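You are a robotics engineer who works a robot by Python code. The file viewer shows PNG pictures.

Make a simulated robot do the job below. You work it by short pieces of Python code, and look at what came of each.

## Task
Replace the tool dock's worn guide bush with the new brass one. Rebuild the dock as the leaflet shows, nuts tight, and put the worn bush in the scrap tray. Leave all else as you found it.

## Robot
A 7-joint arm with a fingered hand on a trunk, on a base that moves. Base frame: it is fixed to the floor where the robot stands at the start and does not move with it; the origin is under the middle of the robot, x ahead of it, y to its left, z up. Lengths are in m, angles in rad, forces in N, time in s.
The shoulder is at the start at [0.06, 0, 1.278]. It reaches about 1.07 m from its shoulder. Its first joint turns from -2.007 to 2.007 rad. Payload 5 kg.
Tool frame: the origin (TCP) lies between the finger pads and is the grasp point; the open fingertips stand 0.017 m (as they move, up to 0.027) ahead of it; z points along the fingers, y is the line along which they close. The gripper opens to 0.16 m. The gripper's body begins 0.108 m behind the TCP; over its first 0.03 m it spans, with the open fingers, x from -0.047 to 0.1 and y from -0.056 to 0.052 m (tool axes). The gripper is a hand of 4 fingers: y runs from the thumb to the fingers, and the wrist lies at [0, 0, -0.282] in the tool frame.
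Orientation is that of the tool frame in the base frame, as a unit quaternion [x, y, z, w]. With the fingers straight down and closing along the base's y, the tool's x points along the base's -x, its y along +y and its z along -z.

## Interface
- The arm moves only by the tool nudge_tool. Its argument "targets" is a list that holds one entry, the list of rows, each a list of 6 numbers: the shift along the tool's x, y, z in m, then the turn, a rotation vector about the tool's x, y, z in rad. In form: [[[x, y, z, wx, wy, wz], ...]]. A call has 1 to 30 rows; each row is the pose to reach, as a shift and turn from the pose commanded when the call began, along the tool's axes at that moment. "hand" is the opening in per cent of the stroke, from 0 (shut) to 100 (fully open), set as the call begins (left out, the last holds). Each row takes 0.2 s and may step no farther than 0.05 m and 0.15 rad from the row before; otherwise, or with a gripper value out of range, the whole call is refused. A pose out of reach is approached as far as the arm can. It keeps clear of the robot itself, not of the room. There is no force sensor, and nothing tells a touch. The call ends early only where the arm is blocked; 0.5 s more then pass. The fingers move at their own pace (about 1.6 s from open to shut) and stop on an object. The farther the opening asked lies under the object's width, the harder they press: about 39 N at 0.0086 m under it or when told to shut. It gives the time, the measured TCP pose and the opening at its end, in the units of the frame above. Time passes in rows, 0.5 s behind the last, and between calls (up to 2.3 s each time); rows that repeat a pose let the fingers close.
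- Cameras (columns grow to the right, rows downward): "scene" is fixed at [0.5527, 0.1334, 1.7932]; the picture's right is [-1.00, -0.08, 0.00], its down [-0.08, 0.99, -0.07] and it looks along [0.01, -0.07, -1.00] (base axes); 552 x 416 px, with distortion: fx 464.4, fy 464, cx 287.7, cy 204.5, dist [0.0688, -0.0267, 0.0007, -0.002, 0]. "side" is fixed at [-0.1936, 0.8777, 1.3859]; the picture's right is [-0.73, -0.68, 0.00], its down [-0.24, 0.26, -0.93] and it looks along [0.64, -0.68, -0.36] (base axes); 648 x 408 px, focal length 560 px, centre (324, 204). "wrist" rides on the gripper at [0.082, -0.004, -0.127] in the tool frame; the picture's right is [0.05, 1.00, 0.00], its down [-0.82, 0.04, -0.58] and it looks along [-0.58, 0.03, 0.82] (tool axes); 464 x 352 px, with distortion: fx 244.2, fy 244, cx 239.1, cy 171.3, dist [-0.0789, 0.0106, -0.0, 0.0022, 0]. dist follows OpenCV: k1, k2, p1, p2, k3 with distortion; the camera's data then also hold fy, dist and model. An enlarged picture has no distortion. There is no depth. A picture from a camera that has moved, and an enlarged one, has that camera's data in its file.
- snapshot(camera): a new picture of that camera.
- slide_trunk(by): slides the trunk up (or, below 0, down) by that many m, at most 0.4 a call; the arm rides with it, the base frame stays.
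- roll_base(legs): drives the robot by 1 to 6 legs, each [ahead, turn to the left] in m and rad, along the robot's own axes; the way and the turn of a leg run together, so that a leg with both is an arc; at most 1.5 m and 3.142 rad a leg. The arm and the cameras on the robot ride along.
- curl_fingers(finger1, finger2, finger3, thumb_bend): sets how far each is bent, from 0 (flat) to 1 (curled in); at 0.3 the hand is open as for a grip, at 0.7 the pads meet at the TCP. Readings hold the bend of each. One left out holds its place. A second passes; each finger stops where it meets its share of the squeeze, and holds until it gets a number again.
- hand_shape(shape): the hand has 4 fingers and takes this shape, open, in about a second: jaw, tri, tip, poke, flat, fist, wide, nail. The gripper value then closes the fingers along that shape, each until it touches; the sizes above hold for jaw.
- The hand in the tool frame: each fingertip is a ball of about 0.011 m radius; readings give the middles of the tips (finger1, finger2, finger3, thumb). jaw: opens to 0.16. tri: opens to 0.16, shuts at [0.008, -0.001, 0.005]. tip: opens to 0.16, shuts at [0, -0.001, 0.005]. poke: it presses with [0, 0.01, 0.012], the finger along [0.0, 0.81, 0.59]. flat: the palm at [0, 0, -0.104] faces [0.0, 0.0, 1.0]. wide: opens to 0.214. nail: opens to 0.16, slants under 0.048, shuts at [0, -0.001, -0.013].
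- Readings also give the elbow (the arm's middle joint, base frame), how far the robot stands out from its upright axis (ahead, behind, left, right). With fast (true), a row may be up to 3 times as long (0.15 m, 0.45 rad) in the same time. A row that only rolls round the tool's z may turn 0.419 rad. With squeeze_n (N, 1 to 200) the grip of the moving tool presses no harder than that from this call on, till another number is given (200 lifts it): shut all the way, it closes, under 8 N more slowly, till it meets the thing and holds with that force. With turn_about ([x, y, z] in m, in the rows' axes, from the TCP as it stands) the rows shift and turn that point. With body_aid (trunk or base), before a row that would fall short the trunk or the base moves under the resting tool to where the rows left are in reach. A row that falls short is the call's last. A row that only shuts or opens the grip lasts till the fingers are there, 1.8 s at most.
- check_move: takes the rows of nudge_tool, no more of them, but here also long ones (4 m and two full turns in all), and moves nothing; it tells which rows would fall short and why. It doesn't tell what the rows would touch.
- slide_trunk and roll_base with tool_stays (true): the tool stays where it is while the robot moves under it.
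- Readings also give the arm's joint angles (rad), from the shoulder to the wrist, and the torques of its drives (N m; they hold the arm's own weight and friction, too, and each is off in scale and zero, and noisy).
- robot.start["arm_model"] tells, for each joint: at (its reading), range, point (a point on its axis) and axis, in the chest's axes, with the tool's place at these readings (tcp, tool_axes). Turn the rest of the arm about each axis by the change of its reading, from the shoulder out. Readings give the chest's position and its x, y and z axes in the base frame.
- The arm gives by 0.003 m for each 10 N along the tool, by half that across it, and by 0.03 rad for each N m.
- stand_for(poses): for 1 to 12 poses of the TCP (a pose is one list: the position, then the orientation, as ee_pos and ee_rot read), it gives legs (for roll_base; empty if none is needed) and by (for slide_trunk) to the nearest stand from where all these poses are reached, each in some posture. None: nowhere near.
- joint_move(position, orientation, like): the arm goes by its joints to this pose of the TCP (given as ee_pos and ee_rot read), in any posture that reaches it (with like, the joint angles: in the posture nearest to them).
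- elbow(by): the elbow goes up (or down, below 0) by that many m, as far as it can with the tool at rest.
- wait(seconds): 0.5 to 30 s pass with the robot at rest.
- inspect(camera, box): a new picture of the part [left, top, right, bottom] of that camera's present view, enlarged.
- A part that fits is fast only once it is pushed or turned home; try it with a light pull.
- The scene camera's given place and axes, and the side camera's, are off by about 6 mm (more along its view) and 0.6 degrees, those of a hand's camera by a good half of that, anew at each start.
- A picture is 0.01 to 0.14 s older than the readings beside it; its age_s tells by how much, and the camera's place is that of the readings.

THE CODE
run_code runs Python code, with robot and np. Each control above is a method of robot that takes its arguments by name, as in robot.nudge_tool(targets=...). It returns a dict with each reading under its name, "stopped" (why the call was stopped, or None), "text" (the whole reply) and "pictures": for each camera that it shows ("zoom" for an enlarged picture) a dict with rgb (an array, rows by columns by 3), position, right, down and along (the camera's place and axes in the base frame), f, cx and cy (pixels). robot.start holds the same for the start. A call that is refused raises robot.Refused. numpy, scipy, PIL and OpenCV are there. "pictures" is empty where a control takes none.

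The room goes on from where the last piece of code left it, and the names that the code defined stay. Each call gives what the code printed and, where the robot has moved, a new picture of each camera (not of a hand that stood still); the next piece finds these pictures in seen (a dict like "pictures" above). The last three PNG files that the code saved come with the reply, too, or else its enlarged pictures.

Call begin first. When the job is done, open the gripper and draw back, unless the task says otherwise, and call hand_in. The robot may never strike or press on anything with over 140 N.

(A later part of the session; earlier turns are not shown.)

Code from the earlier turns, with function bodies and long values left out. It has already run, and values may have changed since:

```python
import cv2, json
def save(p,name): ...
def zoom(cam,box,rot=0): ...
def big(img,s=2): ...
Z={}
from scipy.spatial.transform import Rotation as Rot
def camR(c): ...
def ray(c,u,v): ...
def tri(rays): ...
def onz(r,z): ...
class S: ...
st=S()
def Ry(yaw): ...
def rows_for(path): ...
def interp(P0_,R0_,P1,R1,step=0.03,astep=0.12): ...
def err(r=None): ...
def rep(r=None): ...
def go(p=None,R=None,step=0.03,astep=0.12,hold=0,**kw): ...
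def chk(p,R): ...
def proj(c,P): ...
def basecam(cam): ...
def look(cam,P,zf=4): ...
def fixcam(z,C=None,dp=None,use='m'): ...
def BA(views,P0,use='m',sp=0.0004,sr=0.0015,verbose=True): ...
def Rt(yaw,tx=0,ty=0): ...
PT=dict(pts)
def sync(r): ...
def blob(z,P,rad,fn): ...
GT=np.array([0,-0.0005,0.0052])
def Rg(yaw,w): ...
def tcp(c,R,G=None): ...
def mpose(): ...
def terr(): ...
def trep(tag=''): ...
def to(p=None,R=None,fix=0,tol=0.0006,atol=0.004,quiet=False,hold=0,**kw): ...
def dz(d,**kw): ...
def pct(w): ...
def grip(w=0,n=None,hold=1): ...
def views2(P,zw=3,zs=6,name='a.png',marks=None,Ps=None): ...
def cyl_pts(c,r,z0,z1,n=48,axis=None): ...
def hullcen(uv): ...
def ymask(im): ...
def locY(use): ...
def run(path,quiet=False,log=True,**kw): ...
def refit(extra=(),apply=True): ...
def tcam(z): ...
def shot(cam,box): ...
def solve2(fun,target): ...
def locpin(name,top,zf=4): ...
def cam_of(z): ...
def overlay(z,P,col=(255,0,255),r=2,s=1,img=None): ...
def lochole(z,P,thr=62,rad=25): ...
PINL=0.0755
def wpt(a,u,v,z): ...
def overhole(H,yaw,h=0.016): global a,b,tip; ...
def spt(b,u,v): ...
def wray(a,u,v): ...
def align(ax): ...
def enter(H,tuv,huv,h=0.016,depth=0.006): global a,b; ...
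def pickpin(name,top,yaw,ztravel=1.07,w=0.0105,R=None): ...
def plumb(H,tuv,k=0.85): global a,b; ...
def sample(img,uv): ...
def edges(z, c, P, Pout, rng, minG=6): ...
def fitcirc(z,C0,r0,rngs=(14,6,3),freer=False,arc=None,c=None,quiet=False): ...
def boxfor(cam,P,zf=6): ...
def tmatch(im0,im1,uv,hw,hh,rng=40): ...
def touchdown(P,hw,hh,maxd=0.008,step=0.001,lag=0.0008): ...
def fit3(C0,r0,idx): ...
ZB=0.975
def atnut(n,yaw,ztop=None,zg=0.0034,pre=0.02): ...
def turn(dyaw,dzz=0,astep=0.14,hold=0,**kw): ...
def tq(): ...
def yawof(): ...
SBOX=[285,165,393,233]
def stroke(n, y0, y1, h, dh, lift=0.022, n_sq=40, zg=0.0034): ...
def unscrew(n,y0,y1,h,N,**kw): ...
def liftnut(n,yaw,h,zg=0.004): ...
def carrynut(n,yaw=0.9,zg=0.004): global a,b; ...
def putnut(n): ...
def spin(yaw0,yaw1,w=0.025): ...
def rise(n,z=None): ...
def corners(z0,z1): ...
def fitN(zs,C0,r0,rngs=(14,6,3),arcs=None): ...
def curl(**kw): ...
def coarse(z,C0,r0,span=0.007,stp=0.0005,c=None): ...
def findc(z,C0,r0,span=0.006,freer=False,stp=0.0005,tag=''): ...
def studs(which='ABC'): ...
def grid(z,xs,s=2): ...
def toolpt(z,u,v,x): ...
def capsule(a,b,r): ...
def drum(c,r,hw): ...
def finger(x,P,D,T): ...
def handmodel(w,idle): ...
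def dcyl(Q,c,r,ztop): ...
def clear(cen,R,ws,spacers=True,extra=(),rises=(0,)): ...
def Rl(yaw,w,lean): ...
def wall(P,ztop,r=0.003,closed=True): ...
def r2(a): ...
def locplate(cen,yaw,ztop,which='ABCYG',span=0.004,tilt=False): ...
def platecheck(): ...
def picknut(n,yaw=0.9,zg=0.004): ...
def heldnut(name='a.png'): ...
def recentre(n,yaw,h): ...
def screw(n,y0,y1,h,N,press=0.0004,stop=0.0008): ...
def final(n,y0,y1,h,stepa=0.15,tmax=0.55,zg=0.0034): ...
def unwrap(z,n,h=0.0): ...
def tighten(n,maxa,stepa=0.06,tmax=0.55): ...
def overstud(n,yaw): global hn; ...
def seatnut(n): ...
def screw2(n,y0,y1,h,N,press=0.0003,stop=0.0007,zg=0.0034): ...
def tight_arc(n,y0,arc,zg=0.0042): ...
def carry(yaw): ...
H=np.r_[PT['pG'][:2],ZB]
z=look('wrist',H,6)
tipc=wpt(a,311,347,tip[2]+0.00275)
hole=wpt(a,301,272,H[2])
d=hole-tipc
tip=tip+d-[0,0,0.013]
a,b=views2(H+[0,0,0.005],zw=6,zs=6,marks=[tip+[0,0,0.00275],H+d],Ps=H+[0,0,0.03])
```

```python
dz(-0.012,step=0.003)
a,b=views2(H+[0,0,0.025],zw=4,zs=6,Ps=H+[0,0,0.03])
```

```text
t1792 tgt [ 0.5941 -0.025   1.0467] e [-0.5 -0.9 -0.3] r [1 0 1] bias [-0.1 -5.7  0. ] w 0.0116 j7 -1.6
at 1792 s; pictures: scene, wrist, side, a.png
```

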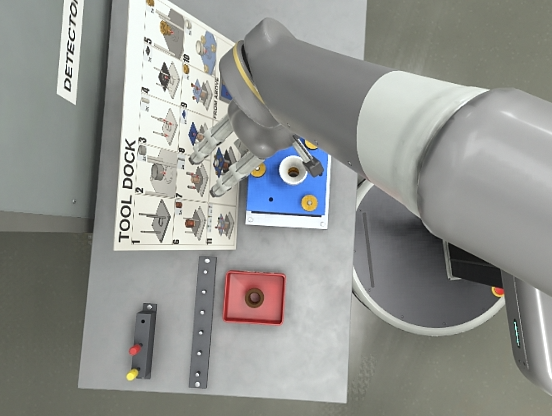

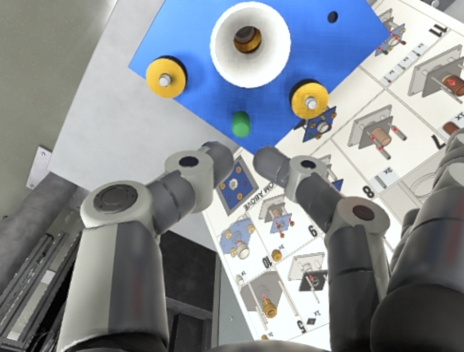

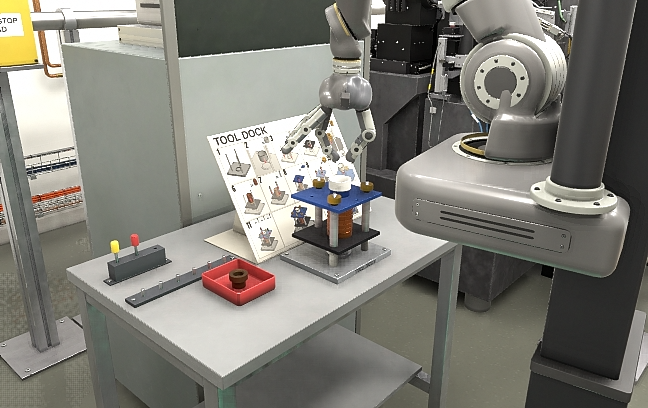

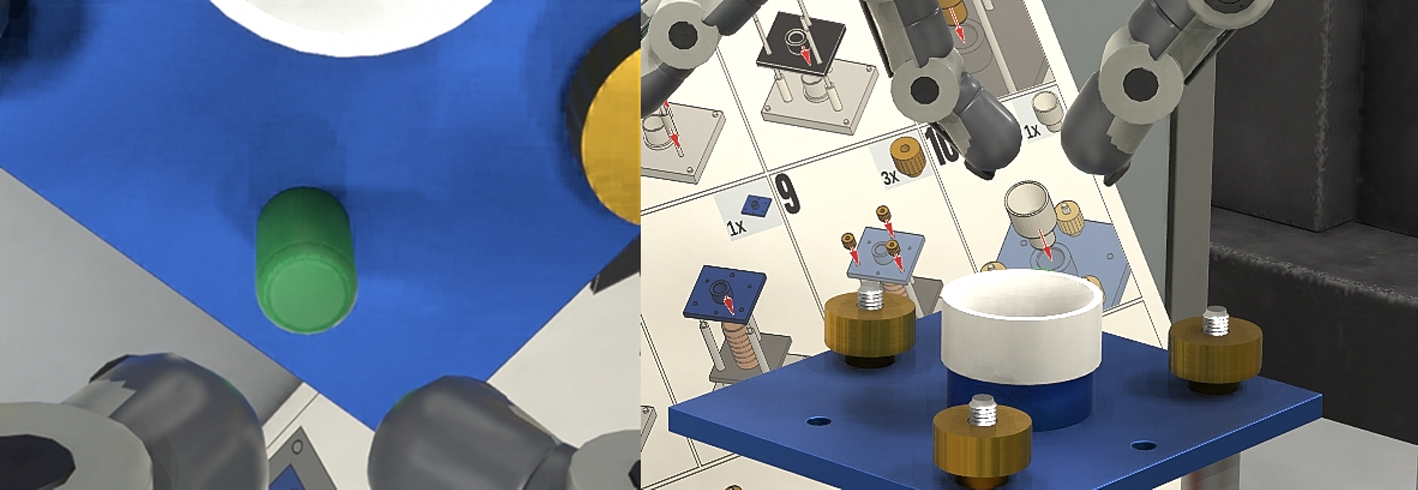

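```python
grip(0.028)
top=np.r_[PT['pG'][:2],0.996]
R=Rg(-0.92,0.012); to(tcp(top+[0,0,0.02],R),R,step=0.01)
z=look('wrist',top-[0,0,0.008],5); i0=overlay(z,[top,np.r_[top[:2],ZB]])
d=locpin('pG',top)
s=shot('side',[290,170,398,278])
save(np.hstack([cv2.resize(i0,(535,408)),cv2.resize(locpin.img,(535,408)),cv2.resize(s['rgb'],(int(408*s['rgb'].shape[1]/s['rgb'].shape[0]),408))]),'a.png')
```

```text
grip t1793 tgt [ 0.5941 -0.025   1.0467] e [-0.2 -1.  -0.6] r [1 0 1] bias [-0.1 -5.7  0. ] w 0.0263 j7 -1.6
  tips [0.0001, 0.0239, 0.0068] [0.0, -0.0257, 0.0041]
 t1794 tgt [ 0.5952 -0.0255  1.0212] e [ 0.2 -0.3 -1.6] r [3 5 4] bias [-0.1 -5.7  0. ] w 0.0263 j7 -1.705
pin seen at offset [ 0.38 -0.63] area ratio 0.94
at 1794 s; pictures: scene, wrist, side, a.png
```

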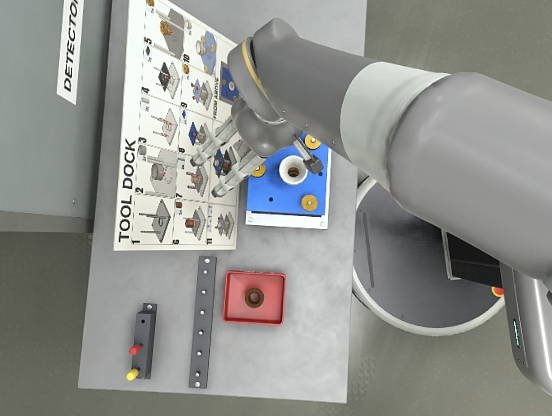

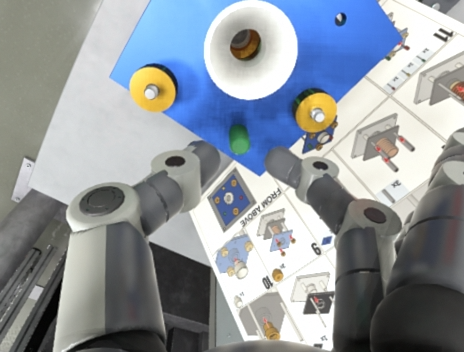

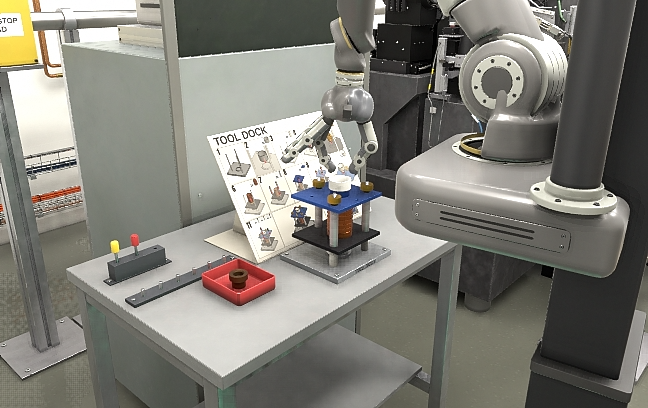

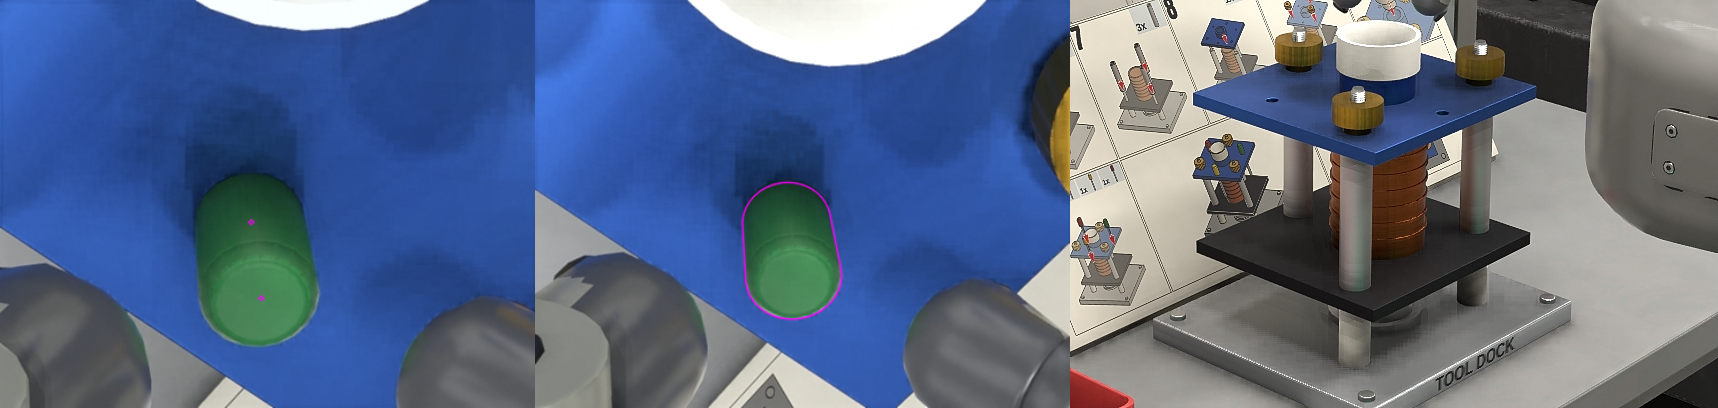

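```python
def toblock(yaw0):
    dz(0.06,quiet=True,step=0.02); st.bP[:]=0
    R=Rg(yaw0,0.012); to(tcp([0.57,0.14,1.11],R),R,quiet=True)
    R=Rg(1.0,0.012); to(tcp([0.62,0.30,1.11],R),R,quiet=True)
    r=robot.elbow(by=0.15); st.last=r
    to(tcp([0.80,0.36,1.02],R),R,quiet=True)
toblock(-0.92)
top=np.r_[PT['h3'][:2],0.905]
pickpin('pY',top-[0,0,0.001],1.0,ztravel=1.0,w=0.0095)
dz(0.02,step=0.005,quiet=True); dz(0.035,step=0.008)
c=st.tP+st.tR.apply(GT)
a,b=views2(c-[0,0,0.045],zw=3,zs=6,name='b.png',marks=[c-[0,0,PINL],PT['h3']])
```

```text
pin seen at offset [ 1.61 -4.87] area ratio 0.96
pin seen at offset [-1.05  1.35] area ratio 0.91
 t1806 tgt [0.8263 0.4125 0.904 ] e [0.5 2.  0.4] r [1 1 3] bias [ 0.6 -3.5  0. ] w 0.0264 j7 -2.653
grip t1808 tgt [0.8263 0.4125 0.904 ] e [-0.5  1.6 -0.8] r [1 1 3] bias [ 0.6 -3.5  0. ] w 0.0125 j7 -2.651
  tips [-0.0005, 0.0142, 0.0063] [-0.0002, -0.0179, 0.0028]
[0.15, 0.69, 0.15, 0.66]
 t1811 tgt [0.8263 0.4125 0.959 ] e [ 0.1  3.4 -0.5] r [1 1 3] bias [ 0.6 -3.5  0. ] w 0.0124 j7 -2.67
at 1811 s; pictures: scene, wrist, side, a.png, b.png
```

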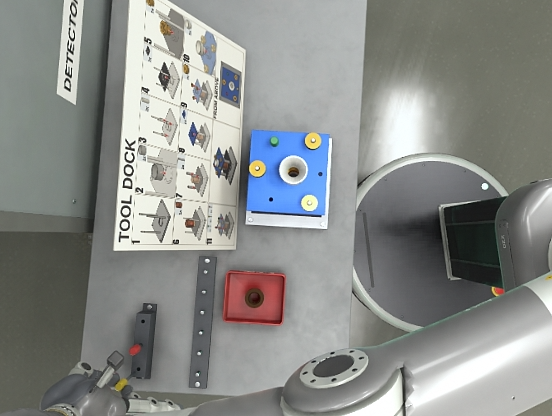

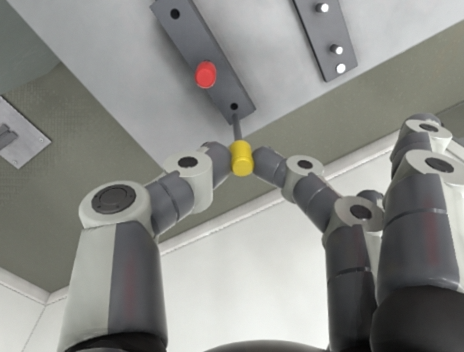

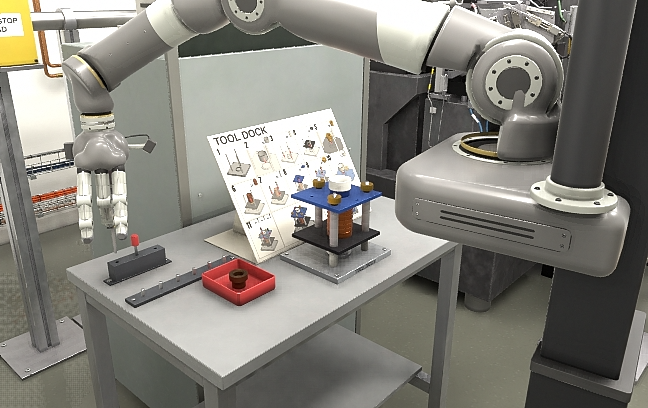

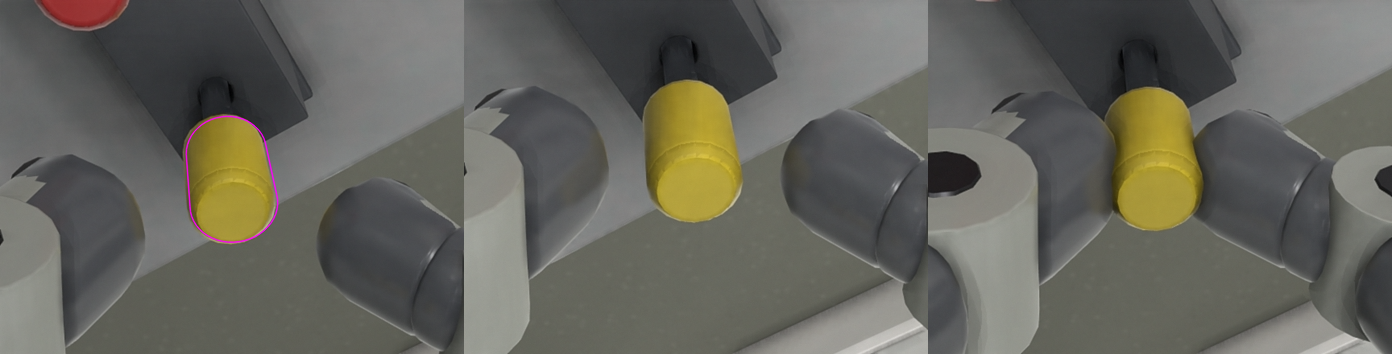

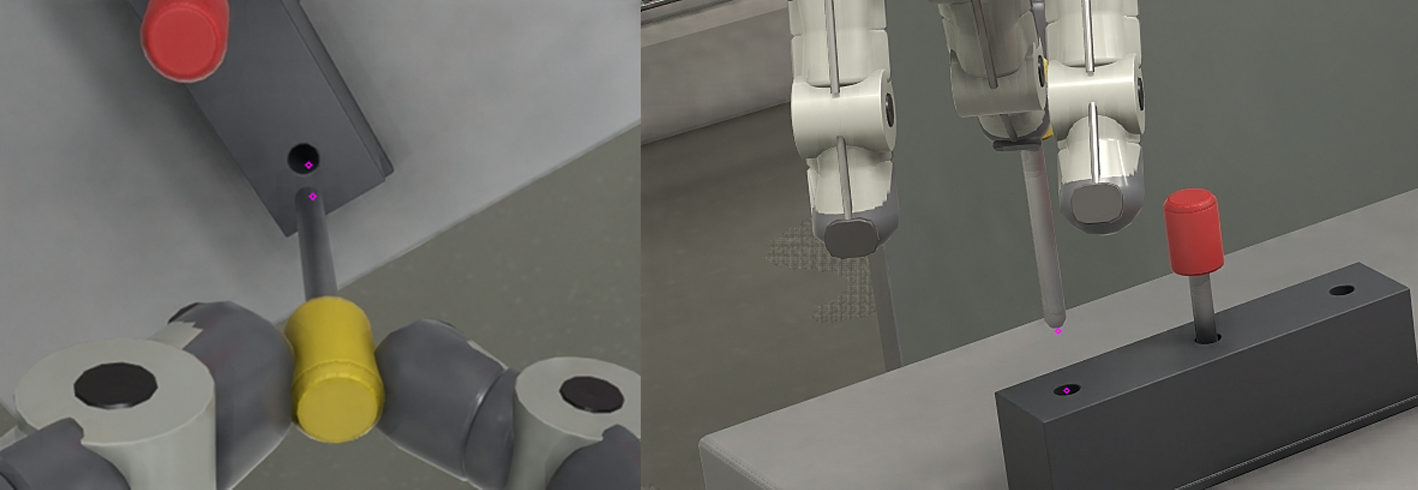

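```python
carry(0.0)
H=np.r_[PT['pY'][:2],ZB]
def overhole2(H,yaw,h=0.016):
    global tip,a,b
    R=Rg(yaw,0.012); st.bP[:]=[0,-0.004,0]
    to(tcp(np.r_[H[:2],1.12],R),R,quiet=True,step=0.03)
    to(tcp(H+[0,0,PINL+h+0.01],R),step=0.02,quiet=True)
    z=look('wrist',H,6); d=findc(z,H,0.0039,span=0.006,stp=0.0004,tag='hole')
    if fitcirc.inl>0.6: st.bP[:2]+=d
    dz(-0.01,step=0.005)
    c=st.tP+st.tR.apply(GT); tip=c+[0,0,-PINL]
    a,b=views2(H+[0,0,0.012],zw=6,zs=6,marks=[tip+[0,0,0.00275],H],Ps=H+[0,0,0.04])
overhole2(H,0.0)
```

```text
hole off [-0.47 -0.48] r 3.90 inl 1.00
 t1819 tgt [0.5107 0.0225 1.0717] e [ 0.4  0.6 -0.9] r [0 0 6] bias [-0.5 -4.5  0. ] w 0.012 j7 -2.396
at 1819 s; pictures: scene, wrist, side, a.png
```

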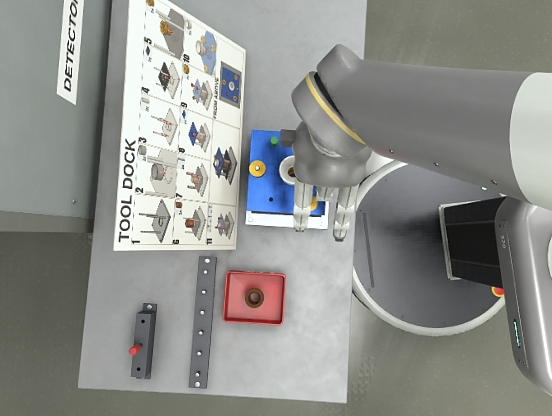

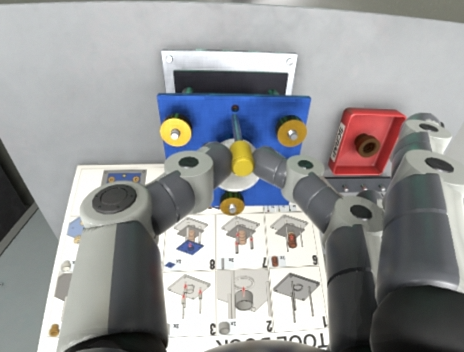

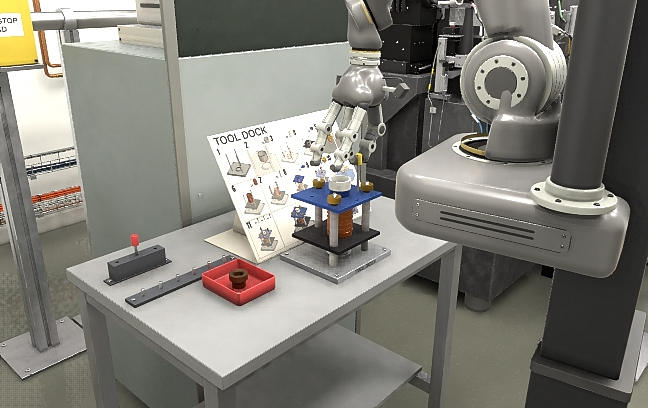

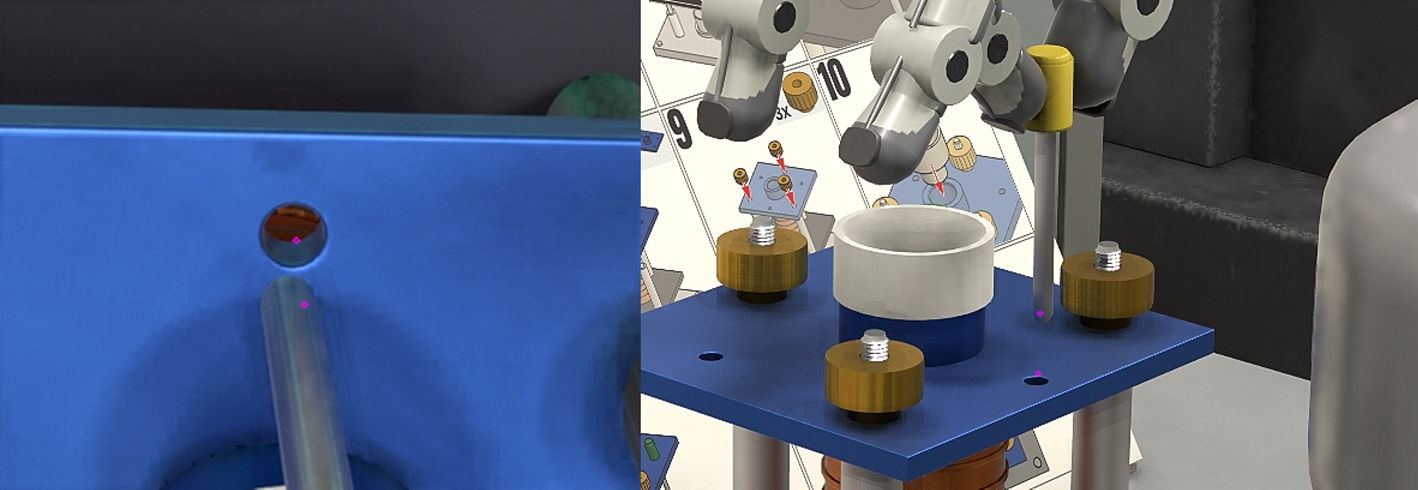

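```python
st.bP[:2]+=[0,0]
def plumb2(H,tuv,k=0.95):
    global a,b
    tipc=wpt(a,*tuv,tip[2]+0.00275); c=st.tP+st.tR.apply(GT); ax=(tipc-c)/np.linalg.norm(tipc-c); print('axis in tool',st.tR.inv().apply(ax))
    R=Rot.from_rotvec(align(ax).as_rotvec()*k)*st.tR
    to(tcp(c,R),R,astep=0.03)
    a,b=views2(H+[0,0,0.012],zw=6,zs=6,marks=[tip+[0,0,0.00275],H],Ps=H+[0,0,0.04])
plumb2(H,(289,305))
```

```text
axis in tool [-0.002  -0.0847  0.9964]
 t1820 tgt [0.5107 0.0224 1.0717] e [-1.4 -1.6 -0.3] r [-6 -2  6] bias [-0.5 -4.5  0. ] w 0.012 j7 -2.429
at 1819 s; pictures: scene, wrist, side, a.png
```

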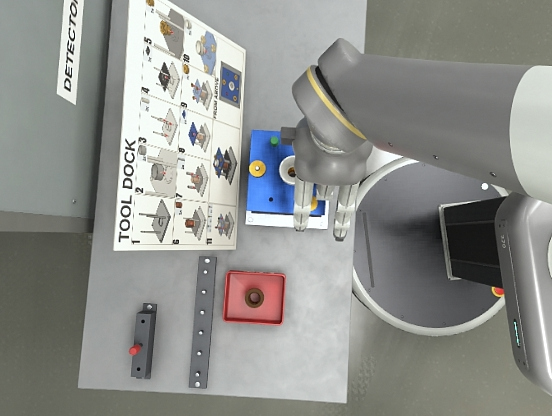

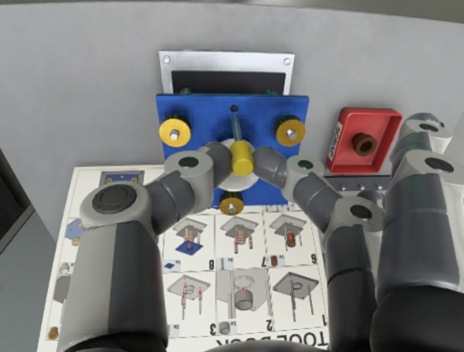

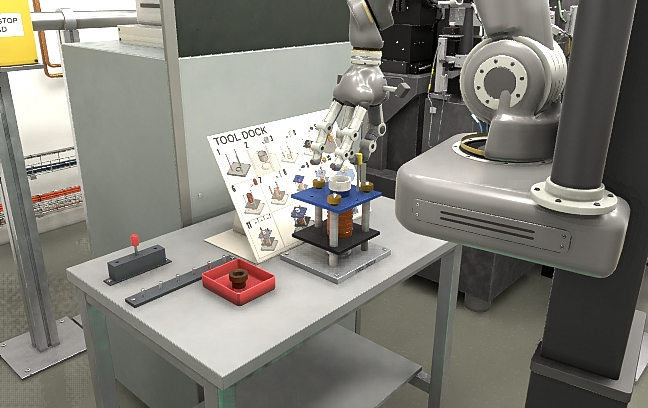

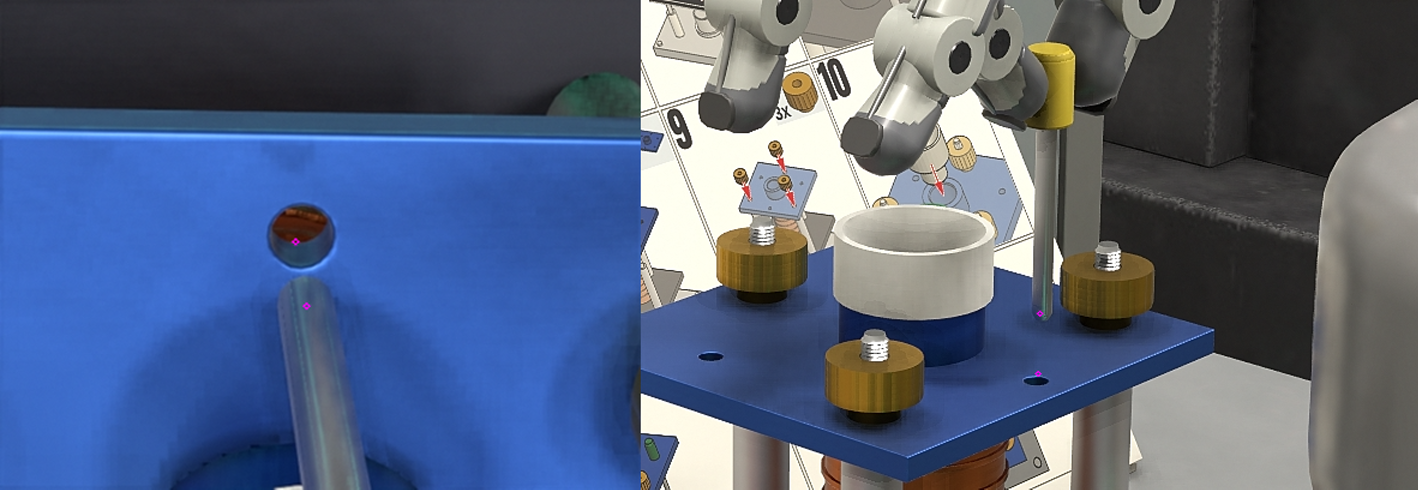

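```python
tipc=wpt(a,306,305,tip[2]+0.00275+0.002); hole=wpt(a,301,236,H[2]); d=hole-tipc; d[2]=0; print(d)
to(st.tP+d,quiet=True); dz(-0.014,step=0.005)
tip=tip+d-[0,0,0.014]
a,b=views2(H+[0,0,0.005],zw=6,zs=12,Ps=H+[0,0,0.01])
```

```text
[0.0002 0.0008 0.    ]
 t1821 tgt [0.5109 0.0232 1.0577] e [-0.6  0.4 -1. ] r [-6 -2  4] bias [-0.5 -4.5  0. ] w 0.012 j7 -2.449
at 1821 s; pictures: scene, wrist, side, a.png
```

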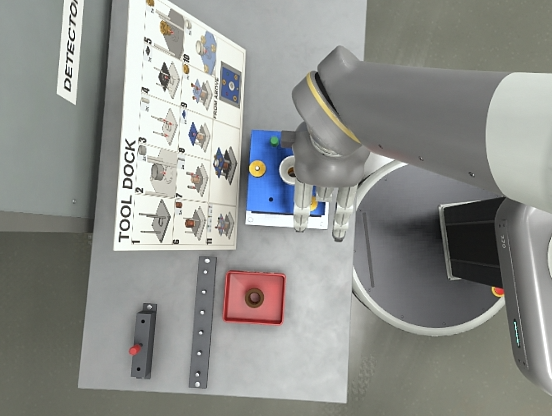

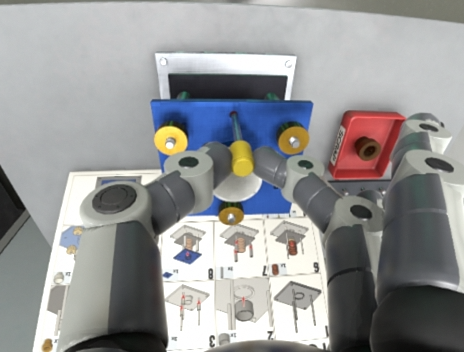

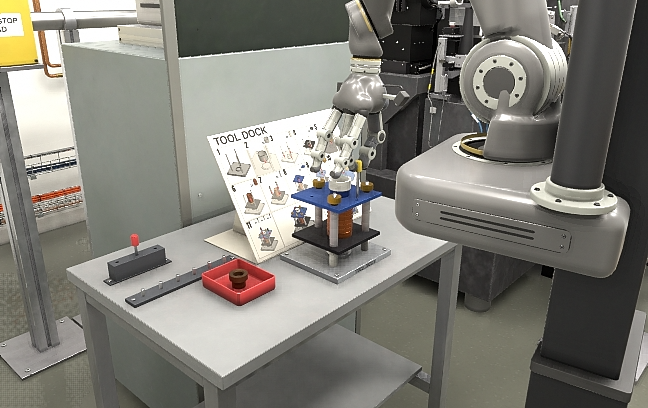

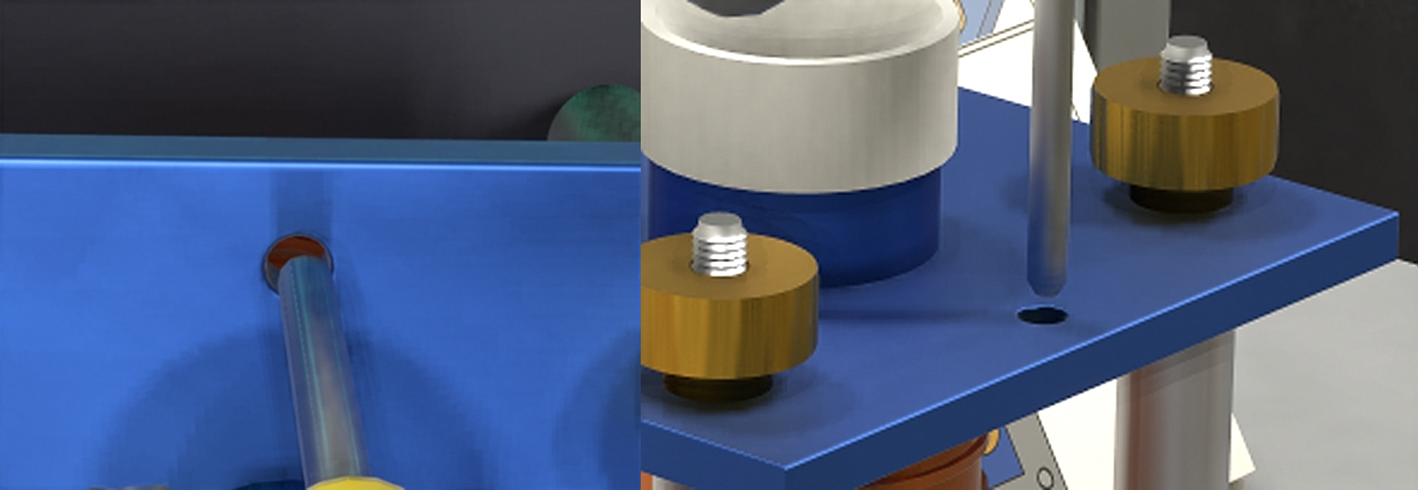

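```python
to(st.tP+[0.001,-0.0004,0],quiet=True); dz(-0.004,step=0.002,quiet=True); dz(-0.007,step=0.003)
a,b=views2(H+[0,0,0.03],zw=4,zs=6,Ps=H+[0,0,0.03])
```

```text
t1823 tgt [0.5119 0.0228 1.0467] e [-0.2  1.3  0.6] r [-6  0  4] bias [-0.5 -4.5  0. ] w 0.012 j7 -2.468
at 1823 s; pictures: scene, wrist, side, a.png
```

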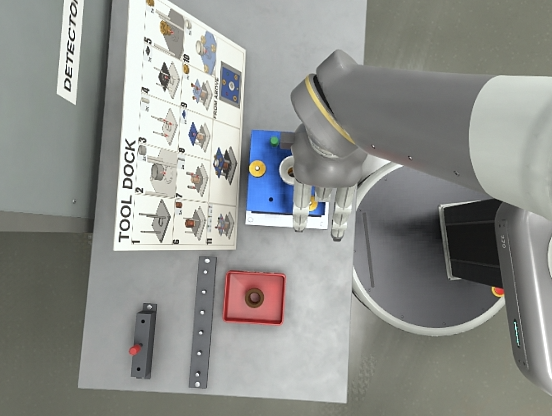

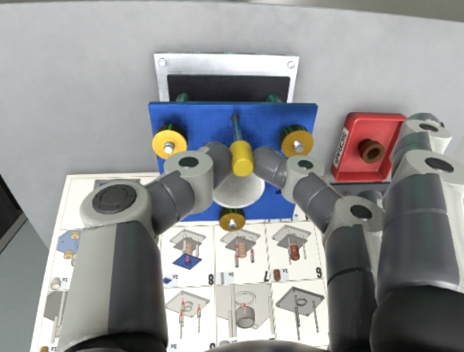

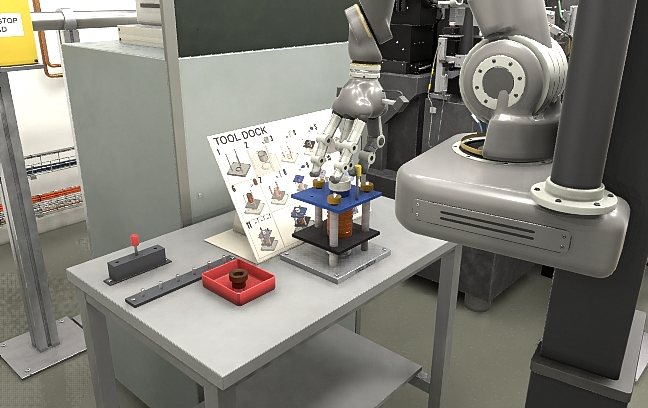

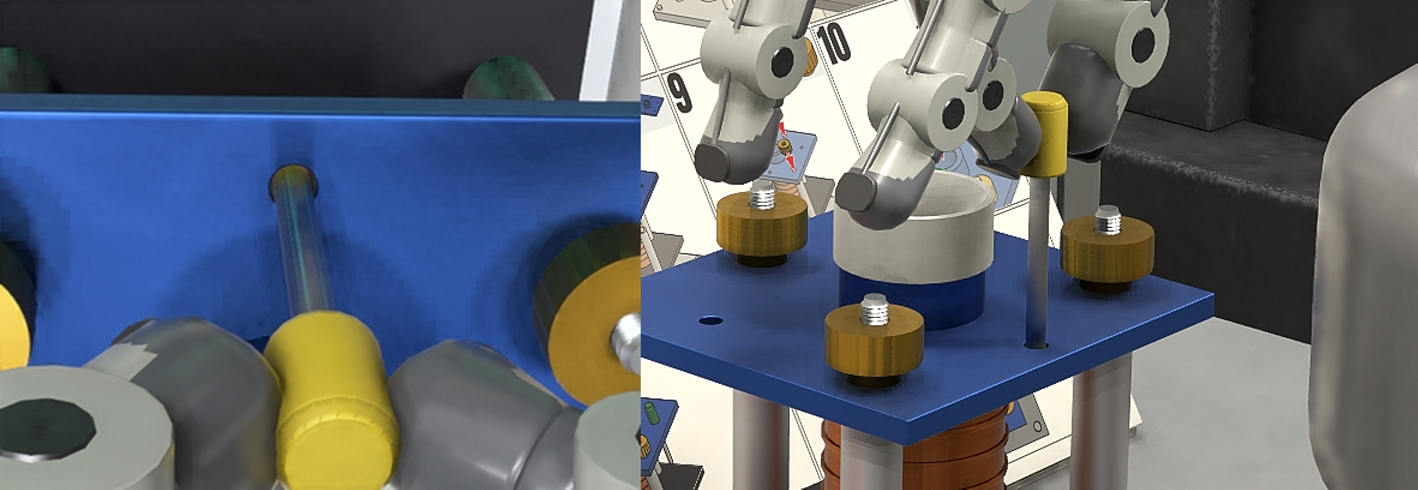

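```python
dz(-0.022,step=0.005,quiet=True); dz(-0.024,step=0.005)
a,b=views2(H+[0,0,0.015],zw=3,zs=8,Ps=H+[0,0,0.01])
```

```text
t1826 tgt [0.5119 0.0228 1.0007] e [-0.6 -0.1  2.4] r [-6 -2  4] bias [-0.5 -4.5  0. ] w 0.0106 j7 -2.541
at 1826 s; pictures: scene, wrist, side, a.png
```

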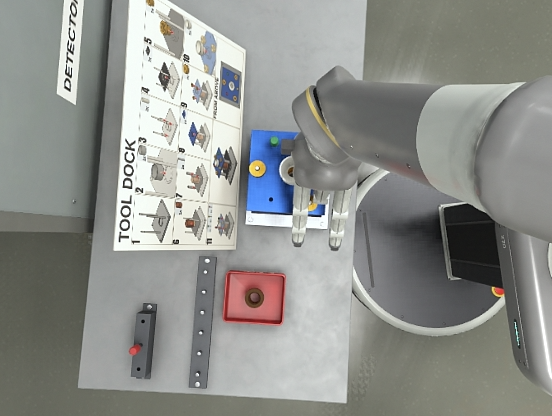

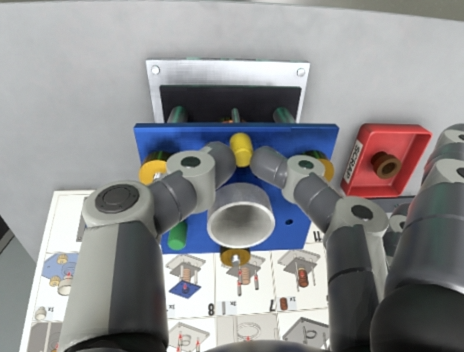

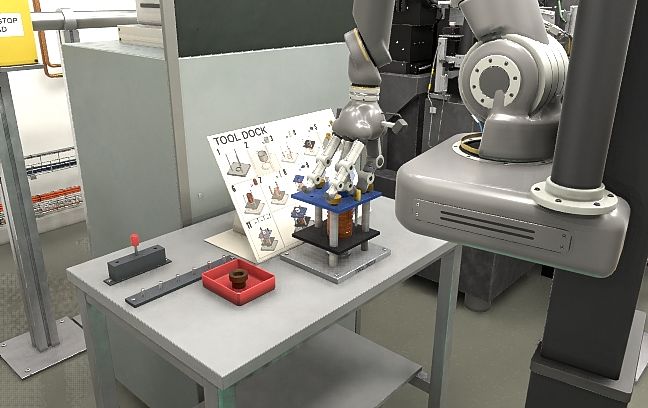

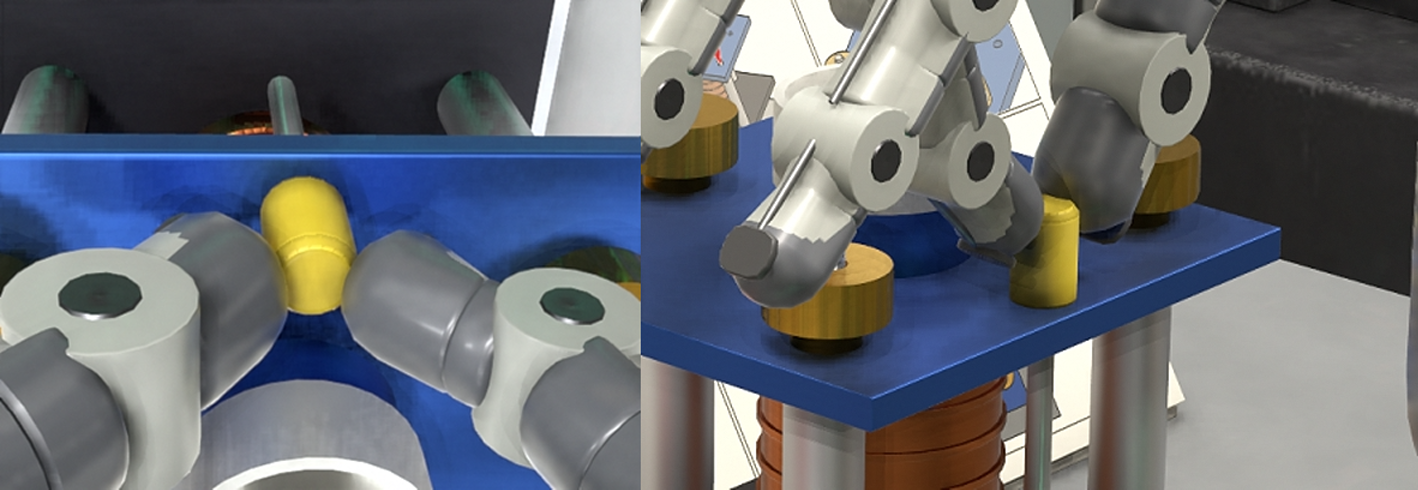

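```python
grip(0.026); dz(0.03,step=0.008,quiet=True); dz(0.04,quiet=True)
s=shot('side',SBOX); save(np.hstack([Z['side0']['rgb'],s['rgb']]),'c.png')
toblock(0.0)
top=np.r_[PT['h2'][:2],0.905]
pickpin('pR',top-[0,0,0.002],1.0,ztravel=1.0,w=0.009)
dz(0.02,step=0.005,quiet=True); dz(0.035,step=0.008)
c=st.tP+st.tR.apply(GT)
a,b=views2(c-[0,0,0.045],zw=3,zs=6,name='b.png',marks=[c-[0,0,PINL],PT['h2']])
```

```text
grip t1827 tgt [0.5119 0.0228 1.0007] e [-0.4  1.3  0.3] r [-6 -2  6] bias [-0.5 -4.5  0. ] w 0.0273 j7 -2.545
  tips [-0.0003, 0.0228, 0.0062] [-0.0006, -0.0258, 0.0043]
pin seen at offset [ 0.64 -3.21] area ratio 0.97
pin seen at offset [-0.17  1.7 ] area ratio 0.95
 t1840 tgt [0.8271 0.3674 0.903 ] e [ 0.2  4.9 -0. ] r [-1  2 -3] bias [ 0.5 -1.5  0. ] w 0.0291 j7 -2.683
grip t1842 tgt [0.8271 0.3674 0.903 ] e [ 0.3  4.6 -0.2] r [-1  2 -3] bias [ 0.5 -1.5  0. ] w 0.0132 j7 -2.681
  tips [-0.0006, 0.0148, 0.0046] [-0.0001, -0.017, 0.0032]
[0.17, 0.68, 0.17, 0.67]
 t1845 tgt [0.8271 0.3674 0.958 ] e [-0.1  4.9  1.1] r [-1  2 -3] bias [ 0.5 -1.5  0. ] w 0.0129 j7 -2.714
at 1845 s; pictures: scene, wrist, side, c.png, a.png, b.png
```

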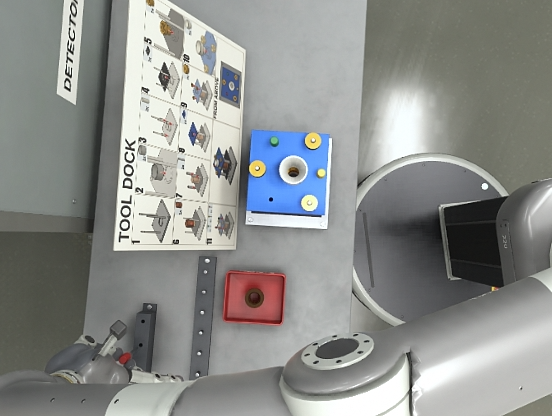

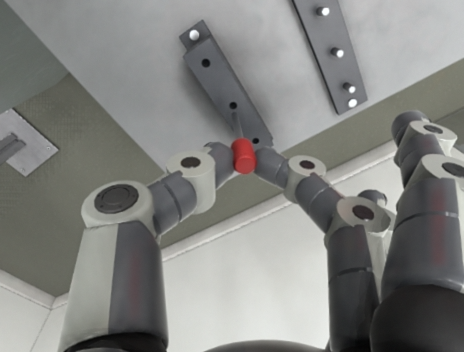

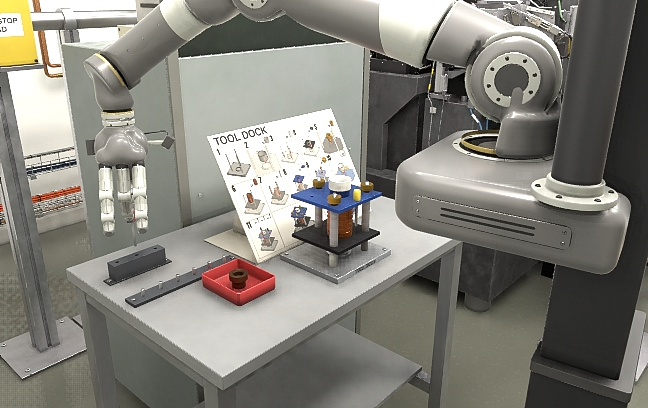

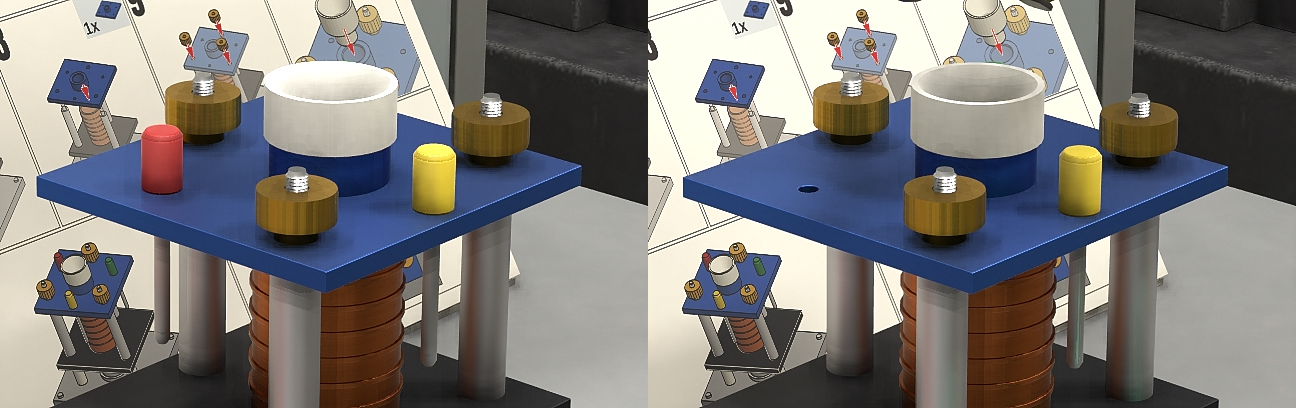

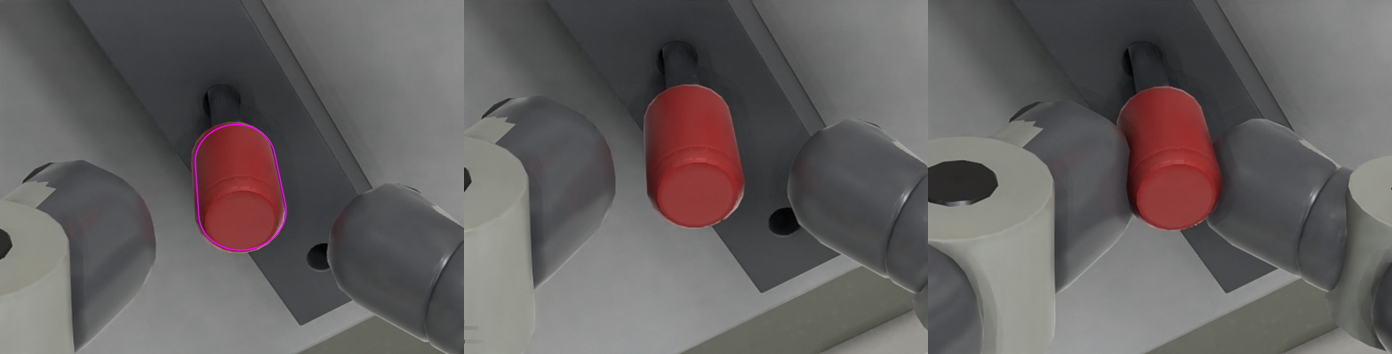

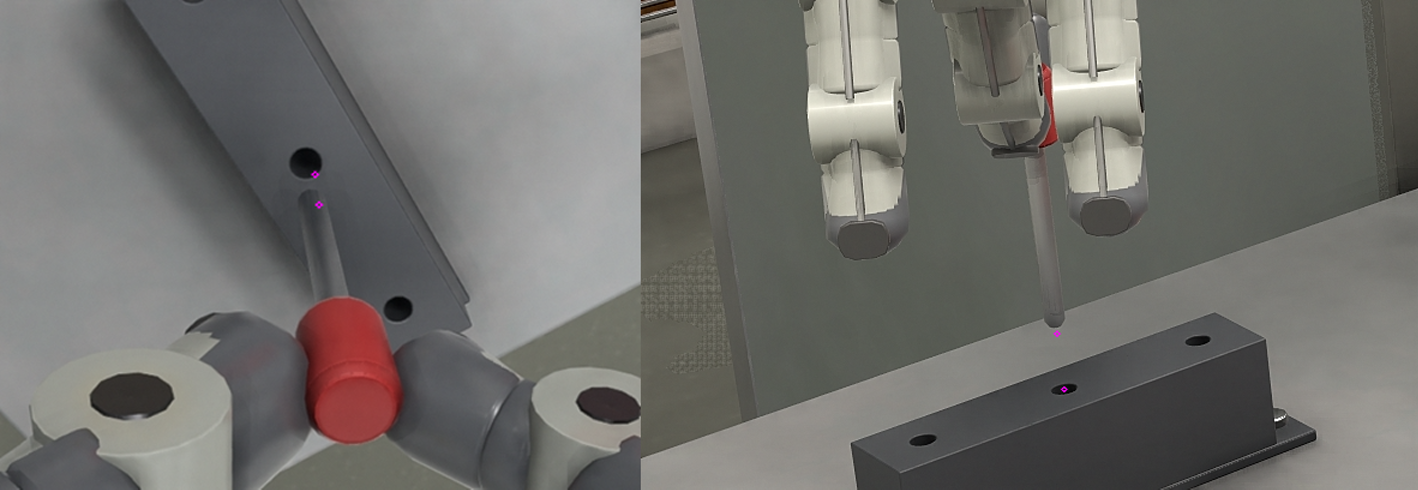

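```python
box=[200,100,290,190]
i1=shot('wrist',box)['rgb']; r=robot.wait(seconds=6); st.last=r; i2=shot('wrist',box)['rgb']; print(r['width'])
save(np.hstack([i1,i2,np.clip(128+2*(i2.astype(int)-i1),0,255).astype(np.uint8)]),'a.png')
```

```text
0.0129
at 1851 s; pictures: scene, wrist, side, a.png
```

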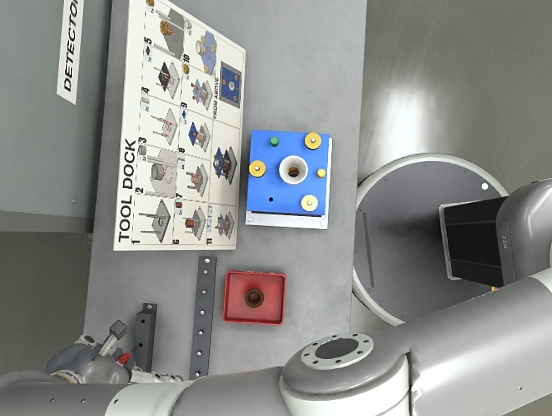

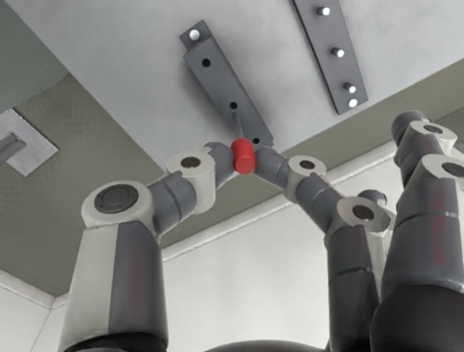

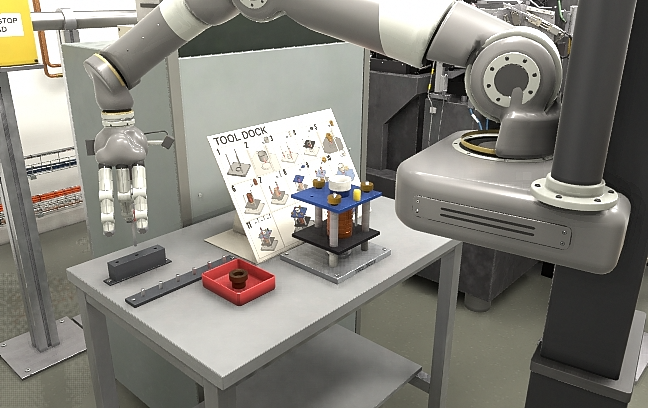

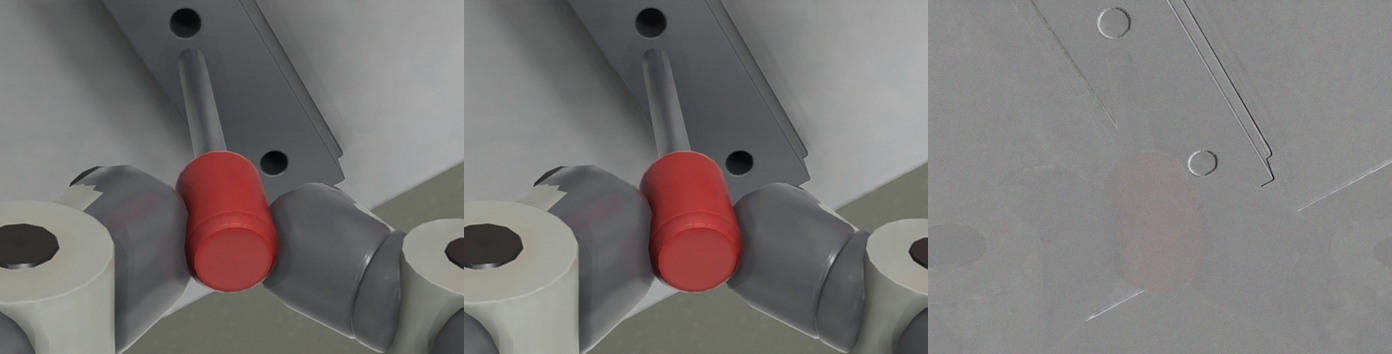

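```python
carry(0.96)
H=np.r_[PT['pR'][:2],ZB]
overhole2(H,0.96,h=0.014)
```

```text
hole off [ 0.14 -0.26] r 3.90 inl 1.00
 t1858 tgt [0.5931 0.074  1.0697] e [ 0.3  0.7 -1.5] r [3 1 6] bias [ 0.1 -4.3  0. ] w 0.0128 j7 -2.943
at 1858 s; pictures: scene, wrist, side, a.png
```

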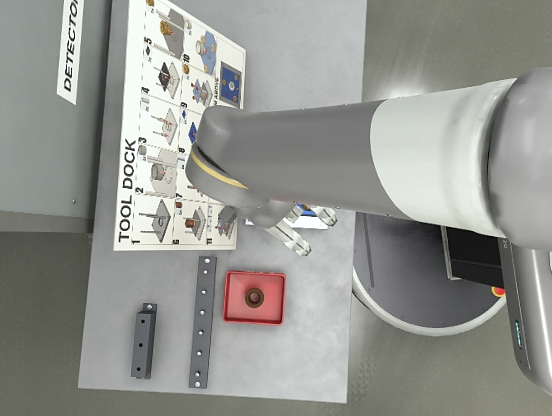

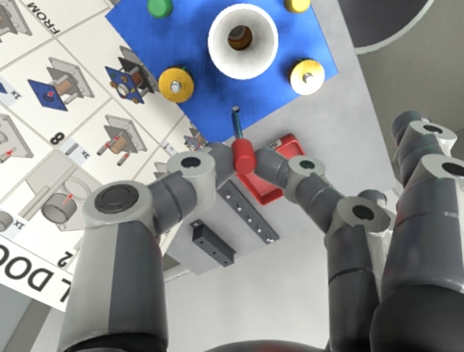

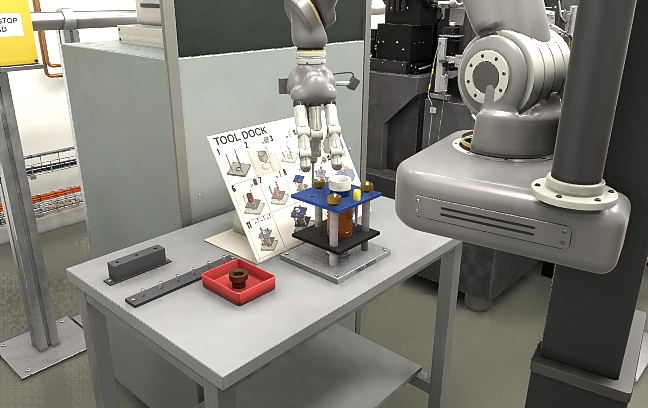

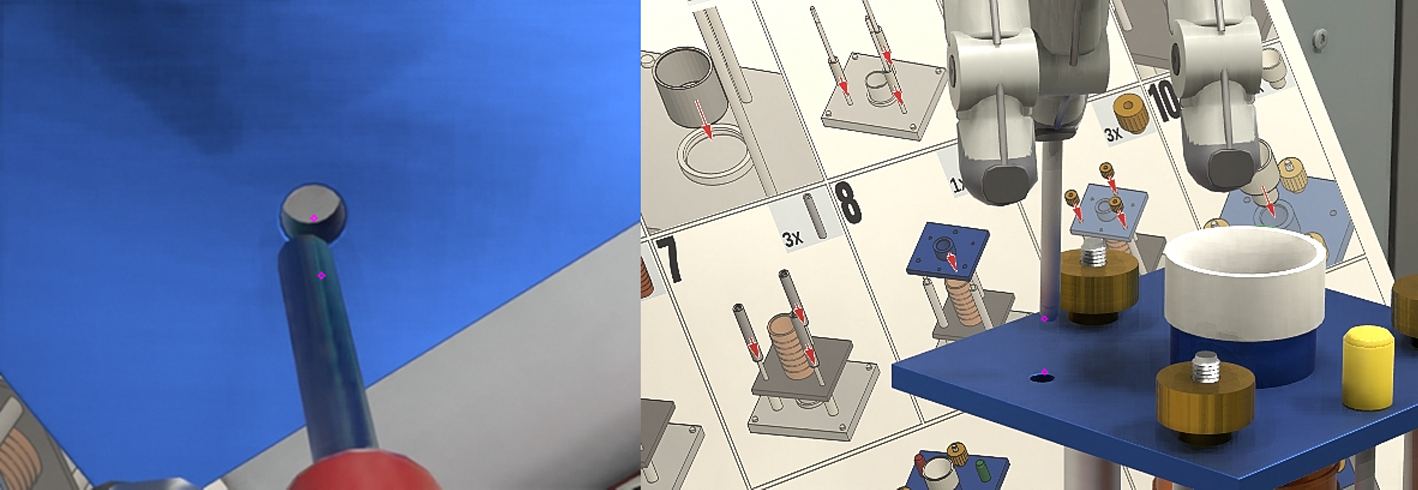

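```python
c=st.tP+st.tR.apply(GT)
tipc=wpt(a,307,262,tip[2]+0.00275+0.003)
Ryw=Ry(0.96); v=Ryw.inv().apply(tipc-c); print(v)
ax=Ryw.apply([0,v[1]-0.0005,v[2]]); ax/=np.linalg.norm(ax)
R=align(ax)*st.tR; to(tcp(c,R),R,astep=0.03)
a,b=views2(H+[0,0,0.012],zw=6,zs=12,marks=[tip+[0,0,0.00275+0.003],H],Ps=H+[0,0,0.015])
```

```text
[ 0.0026 -0.0018  0.0697]
 t1859 tgt [0.5932 0.0739 1.0697] e [-0.8  1.2 -0.3] r [ 4 -3  4] bias [ 0.1 -4.3  0. ] w 0.0128 j7 -2.971
at 1859 s; pictures: scene, wrist, side, a.png
```

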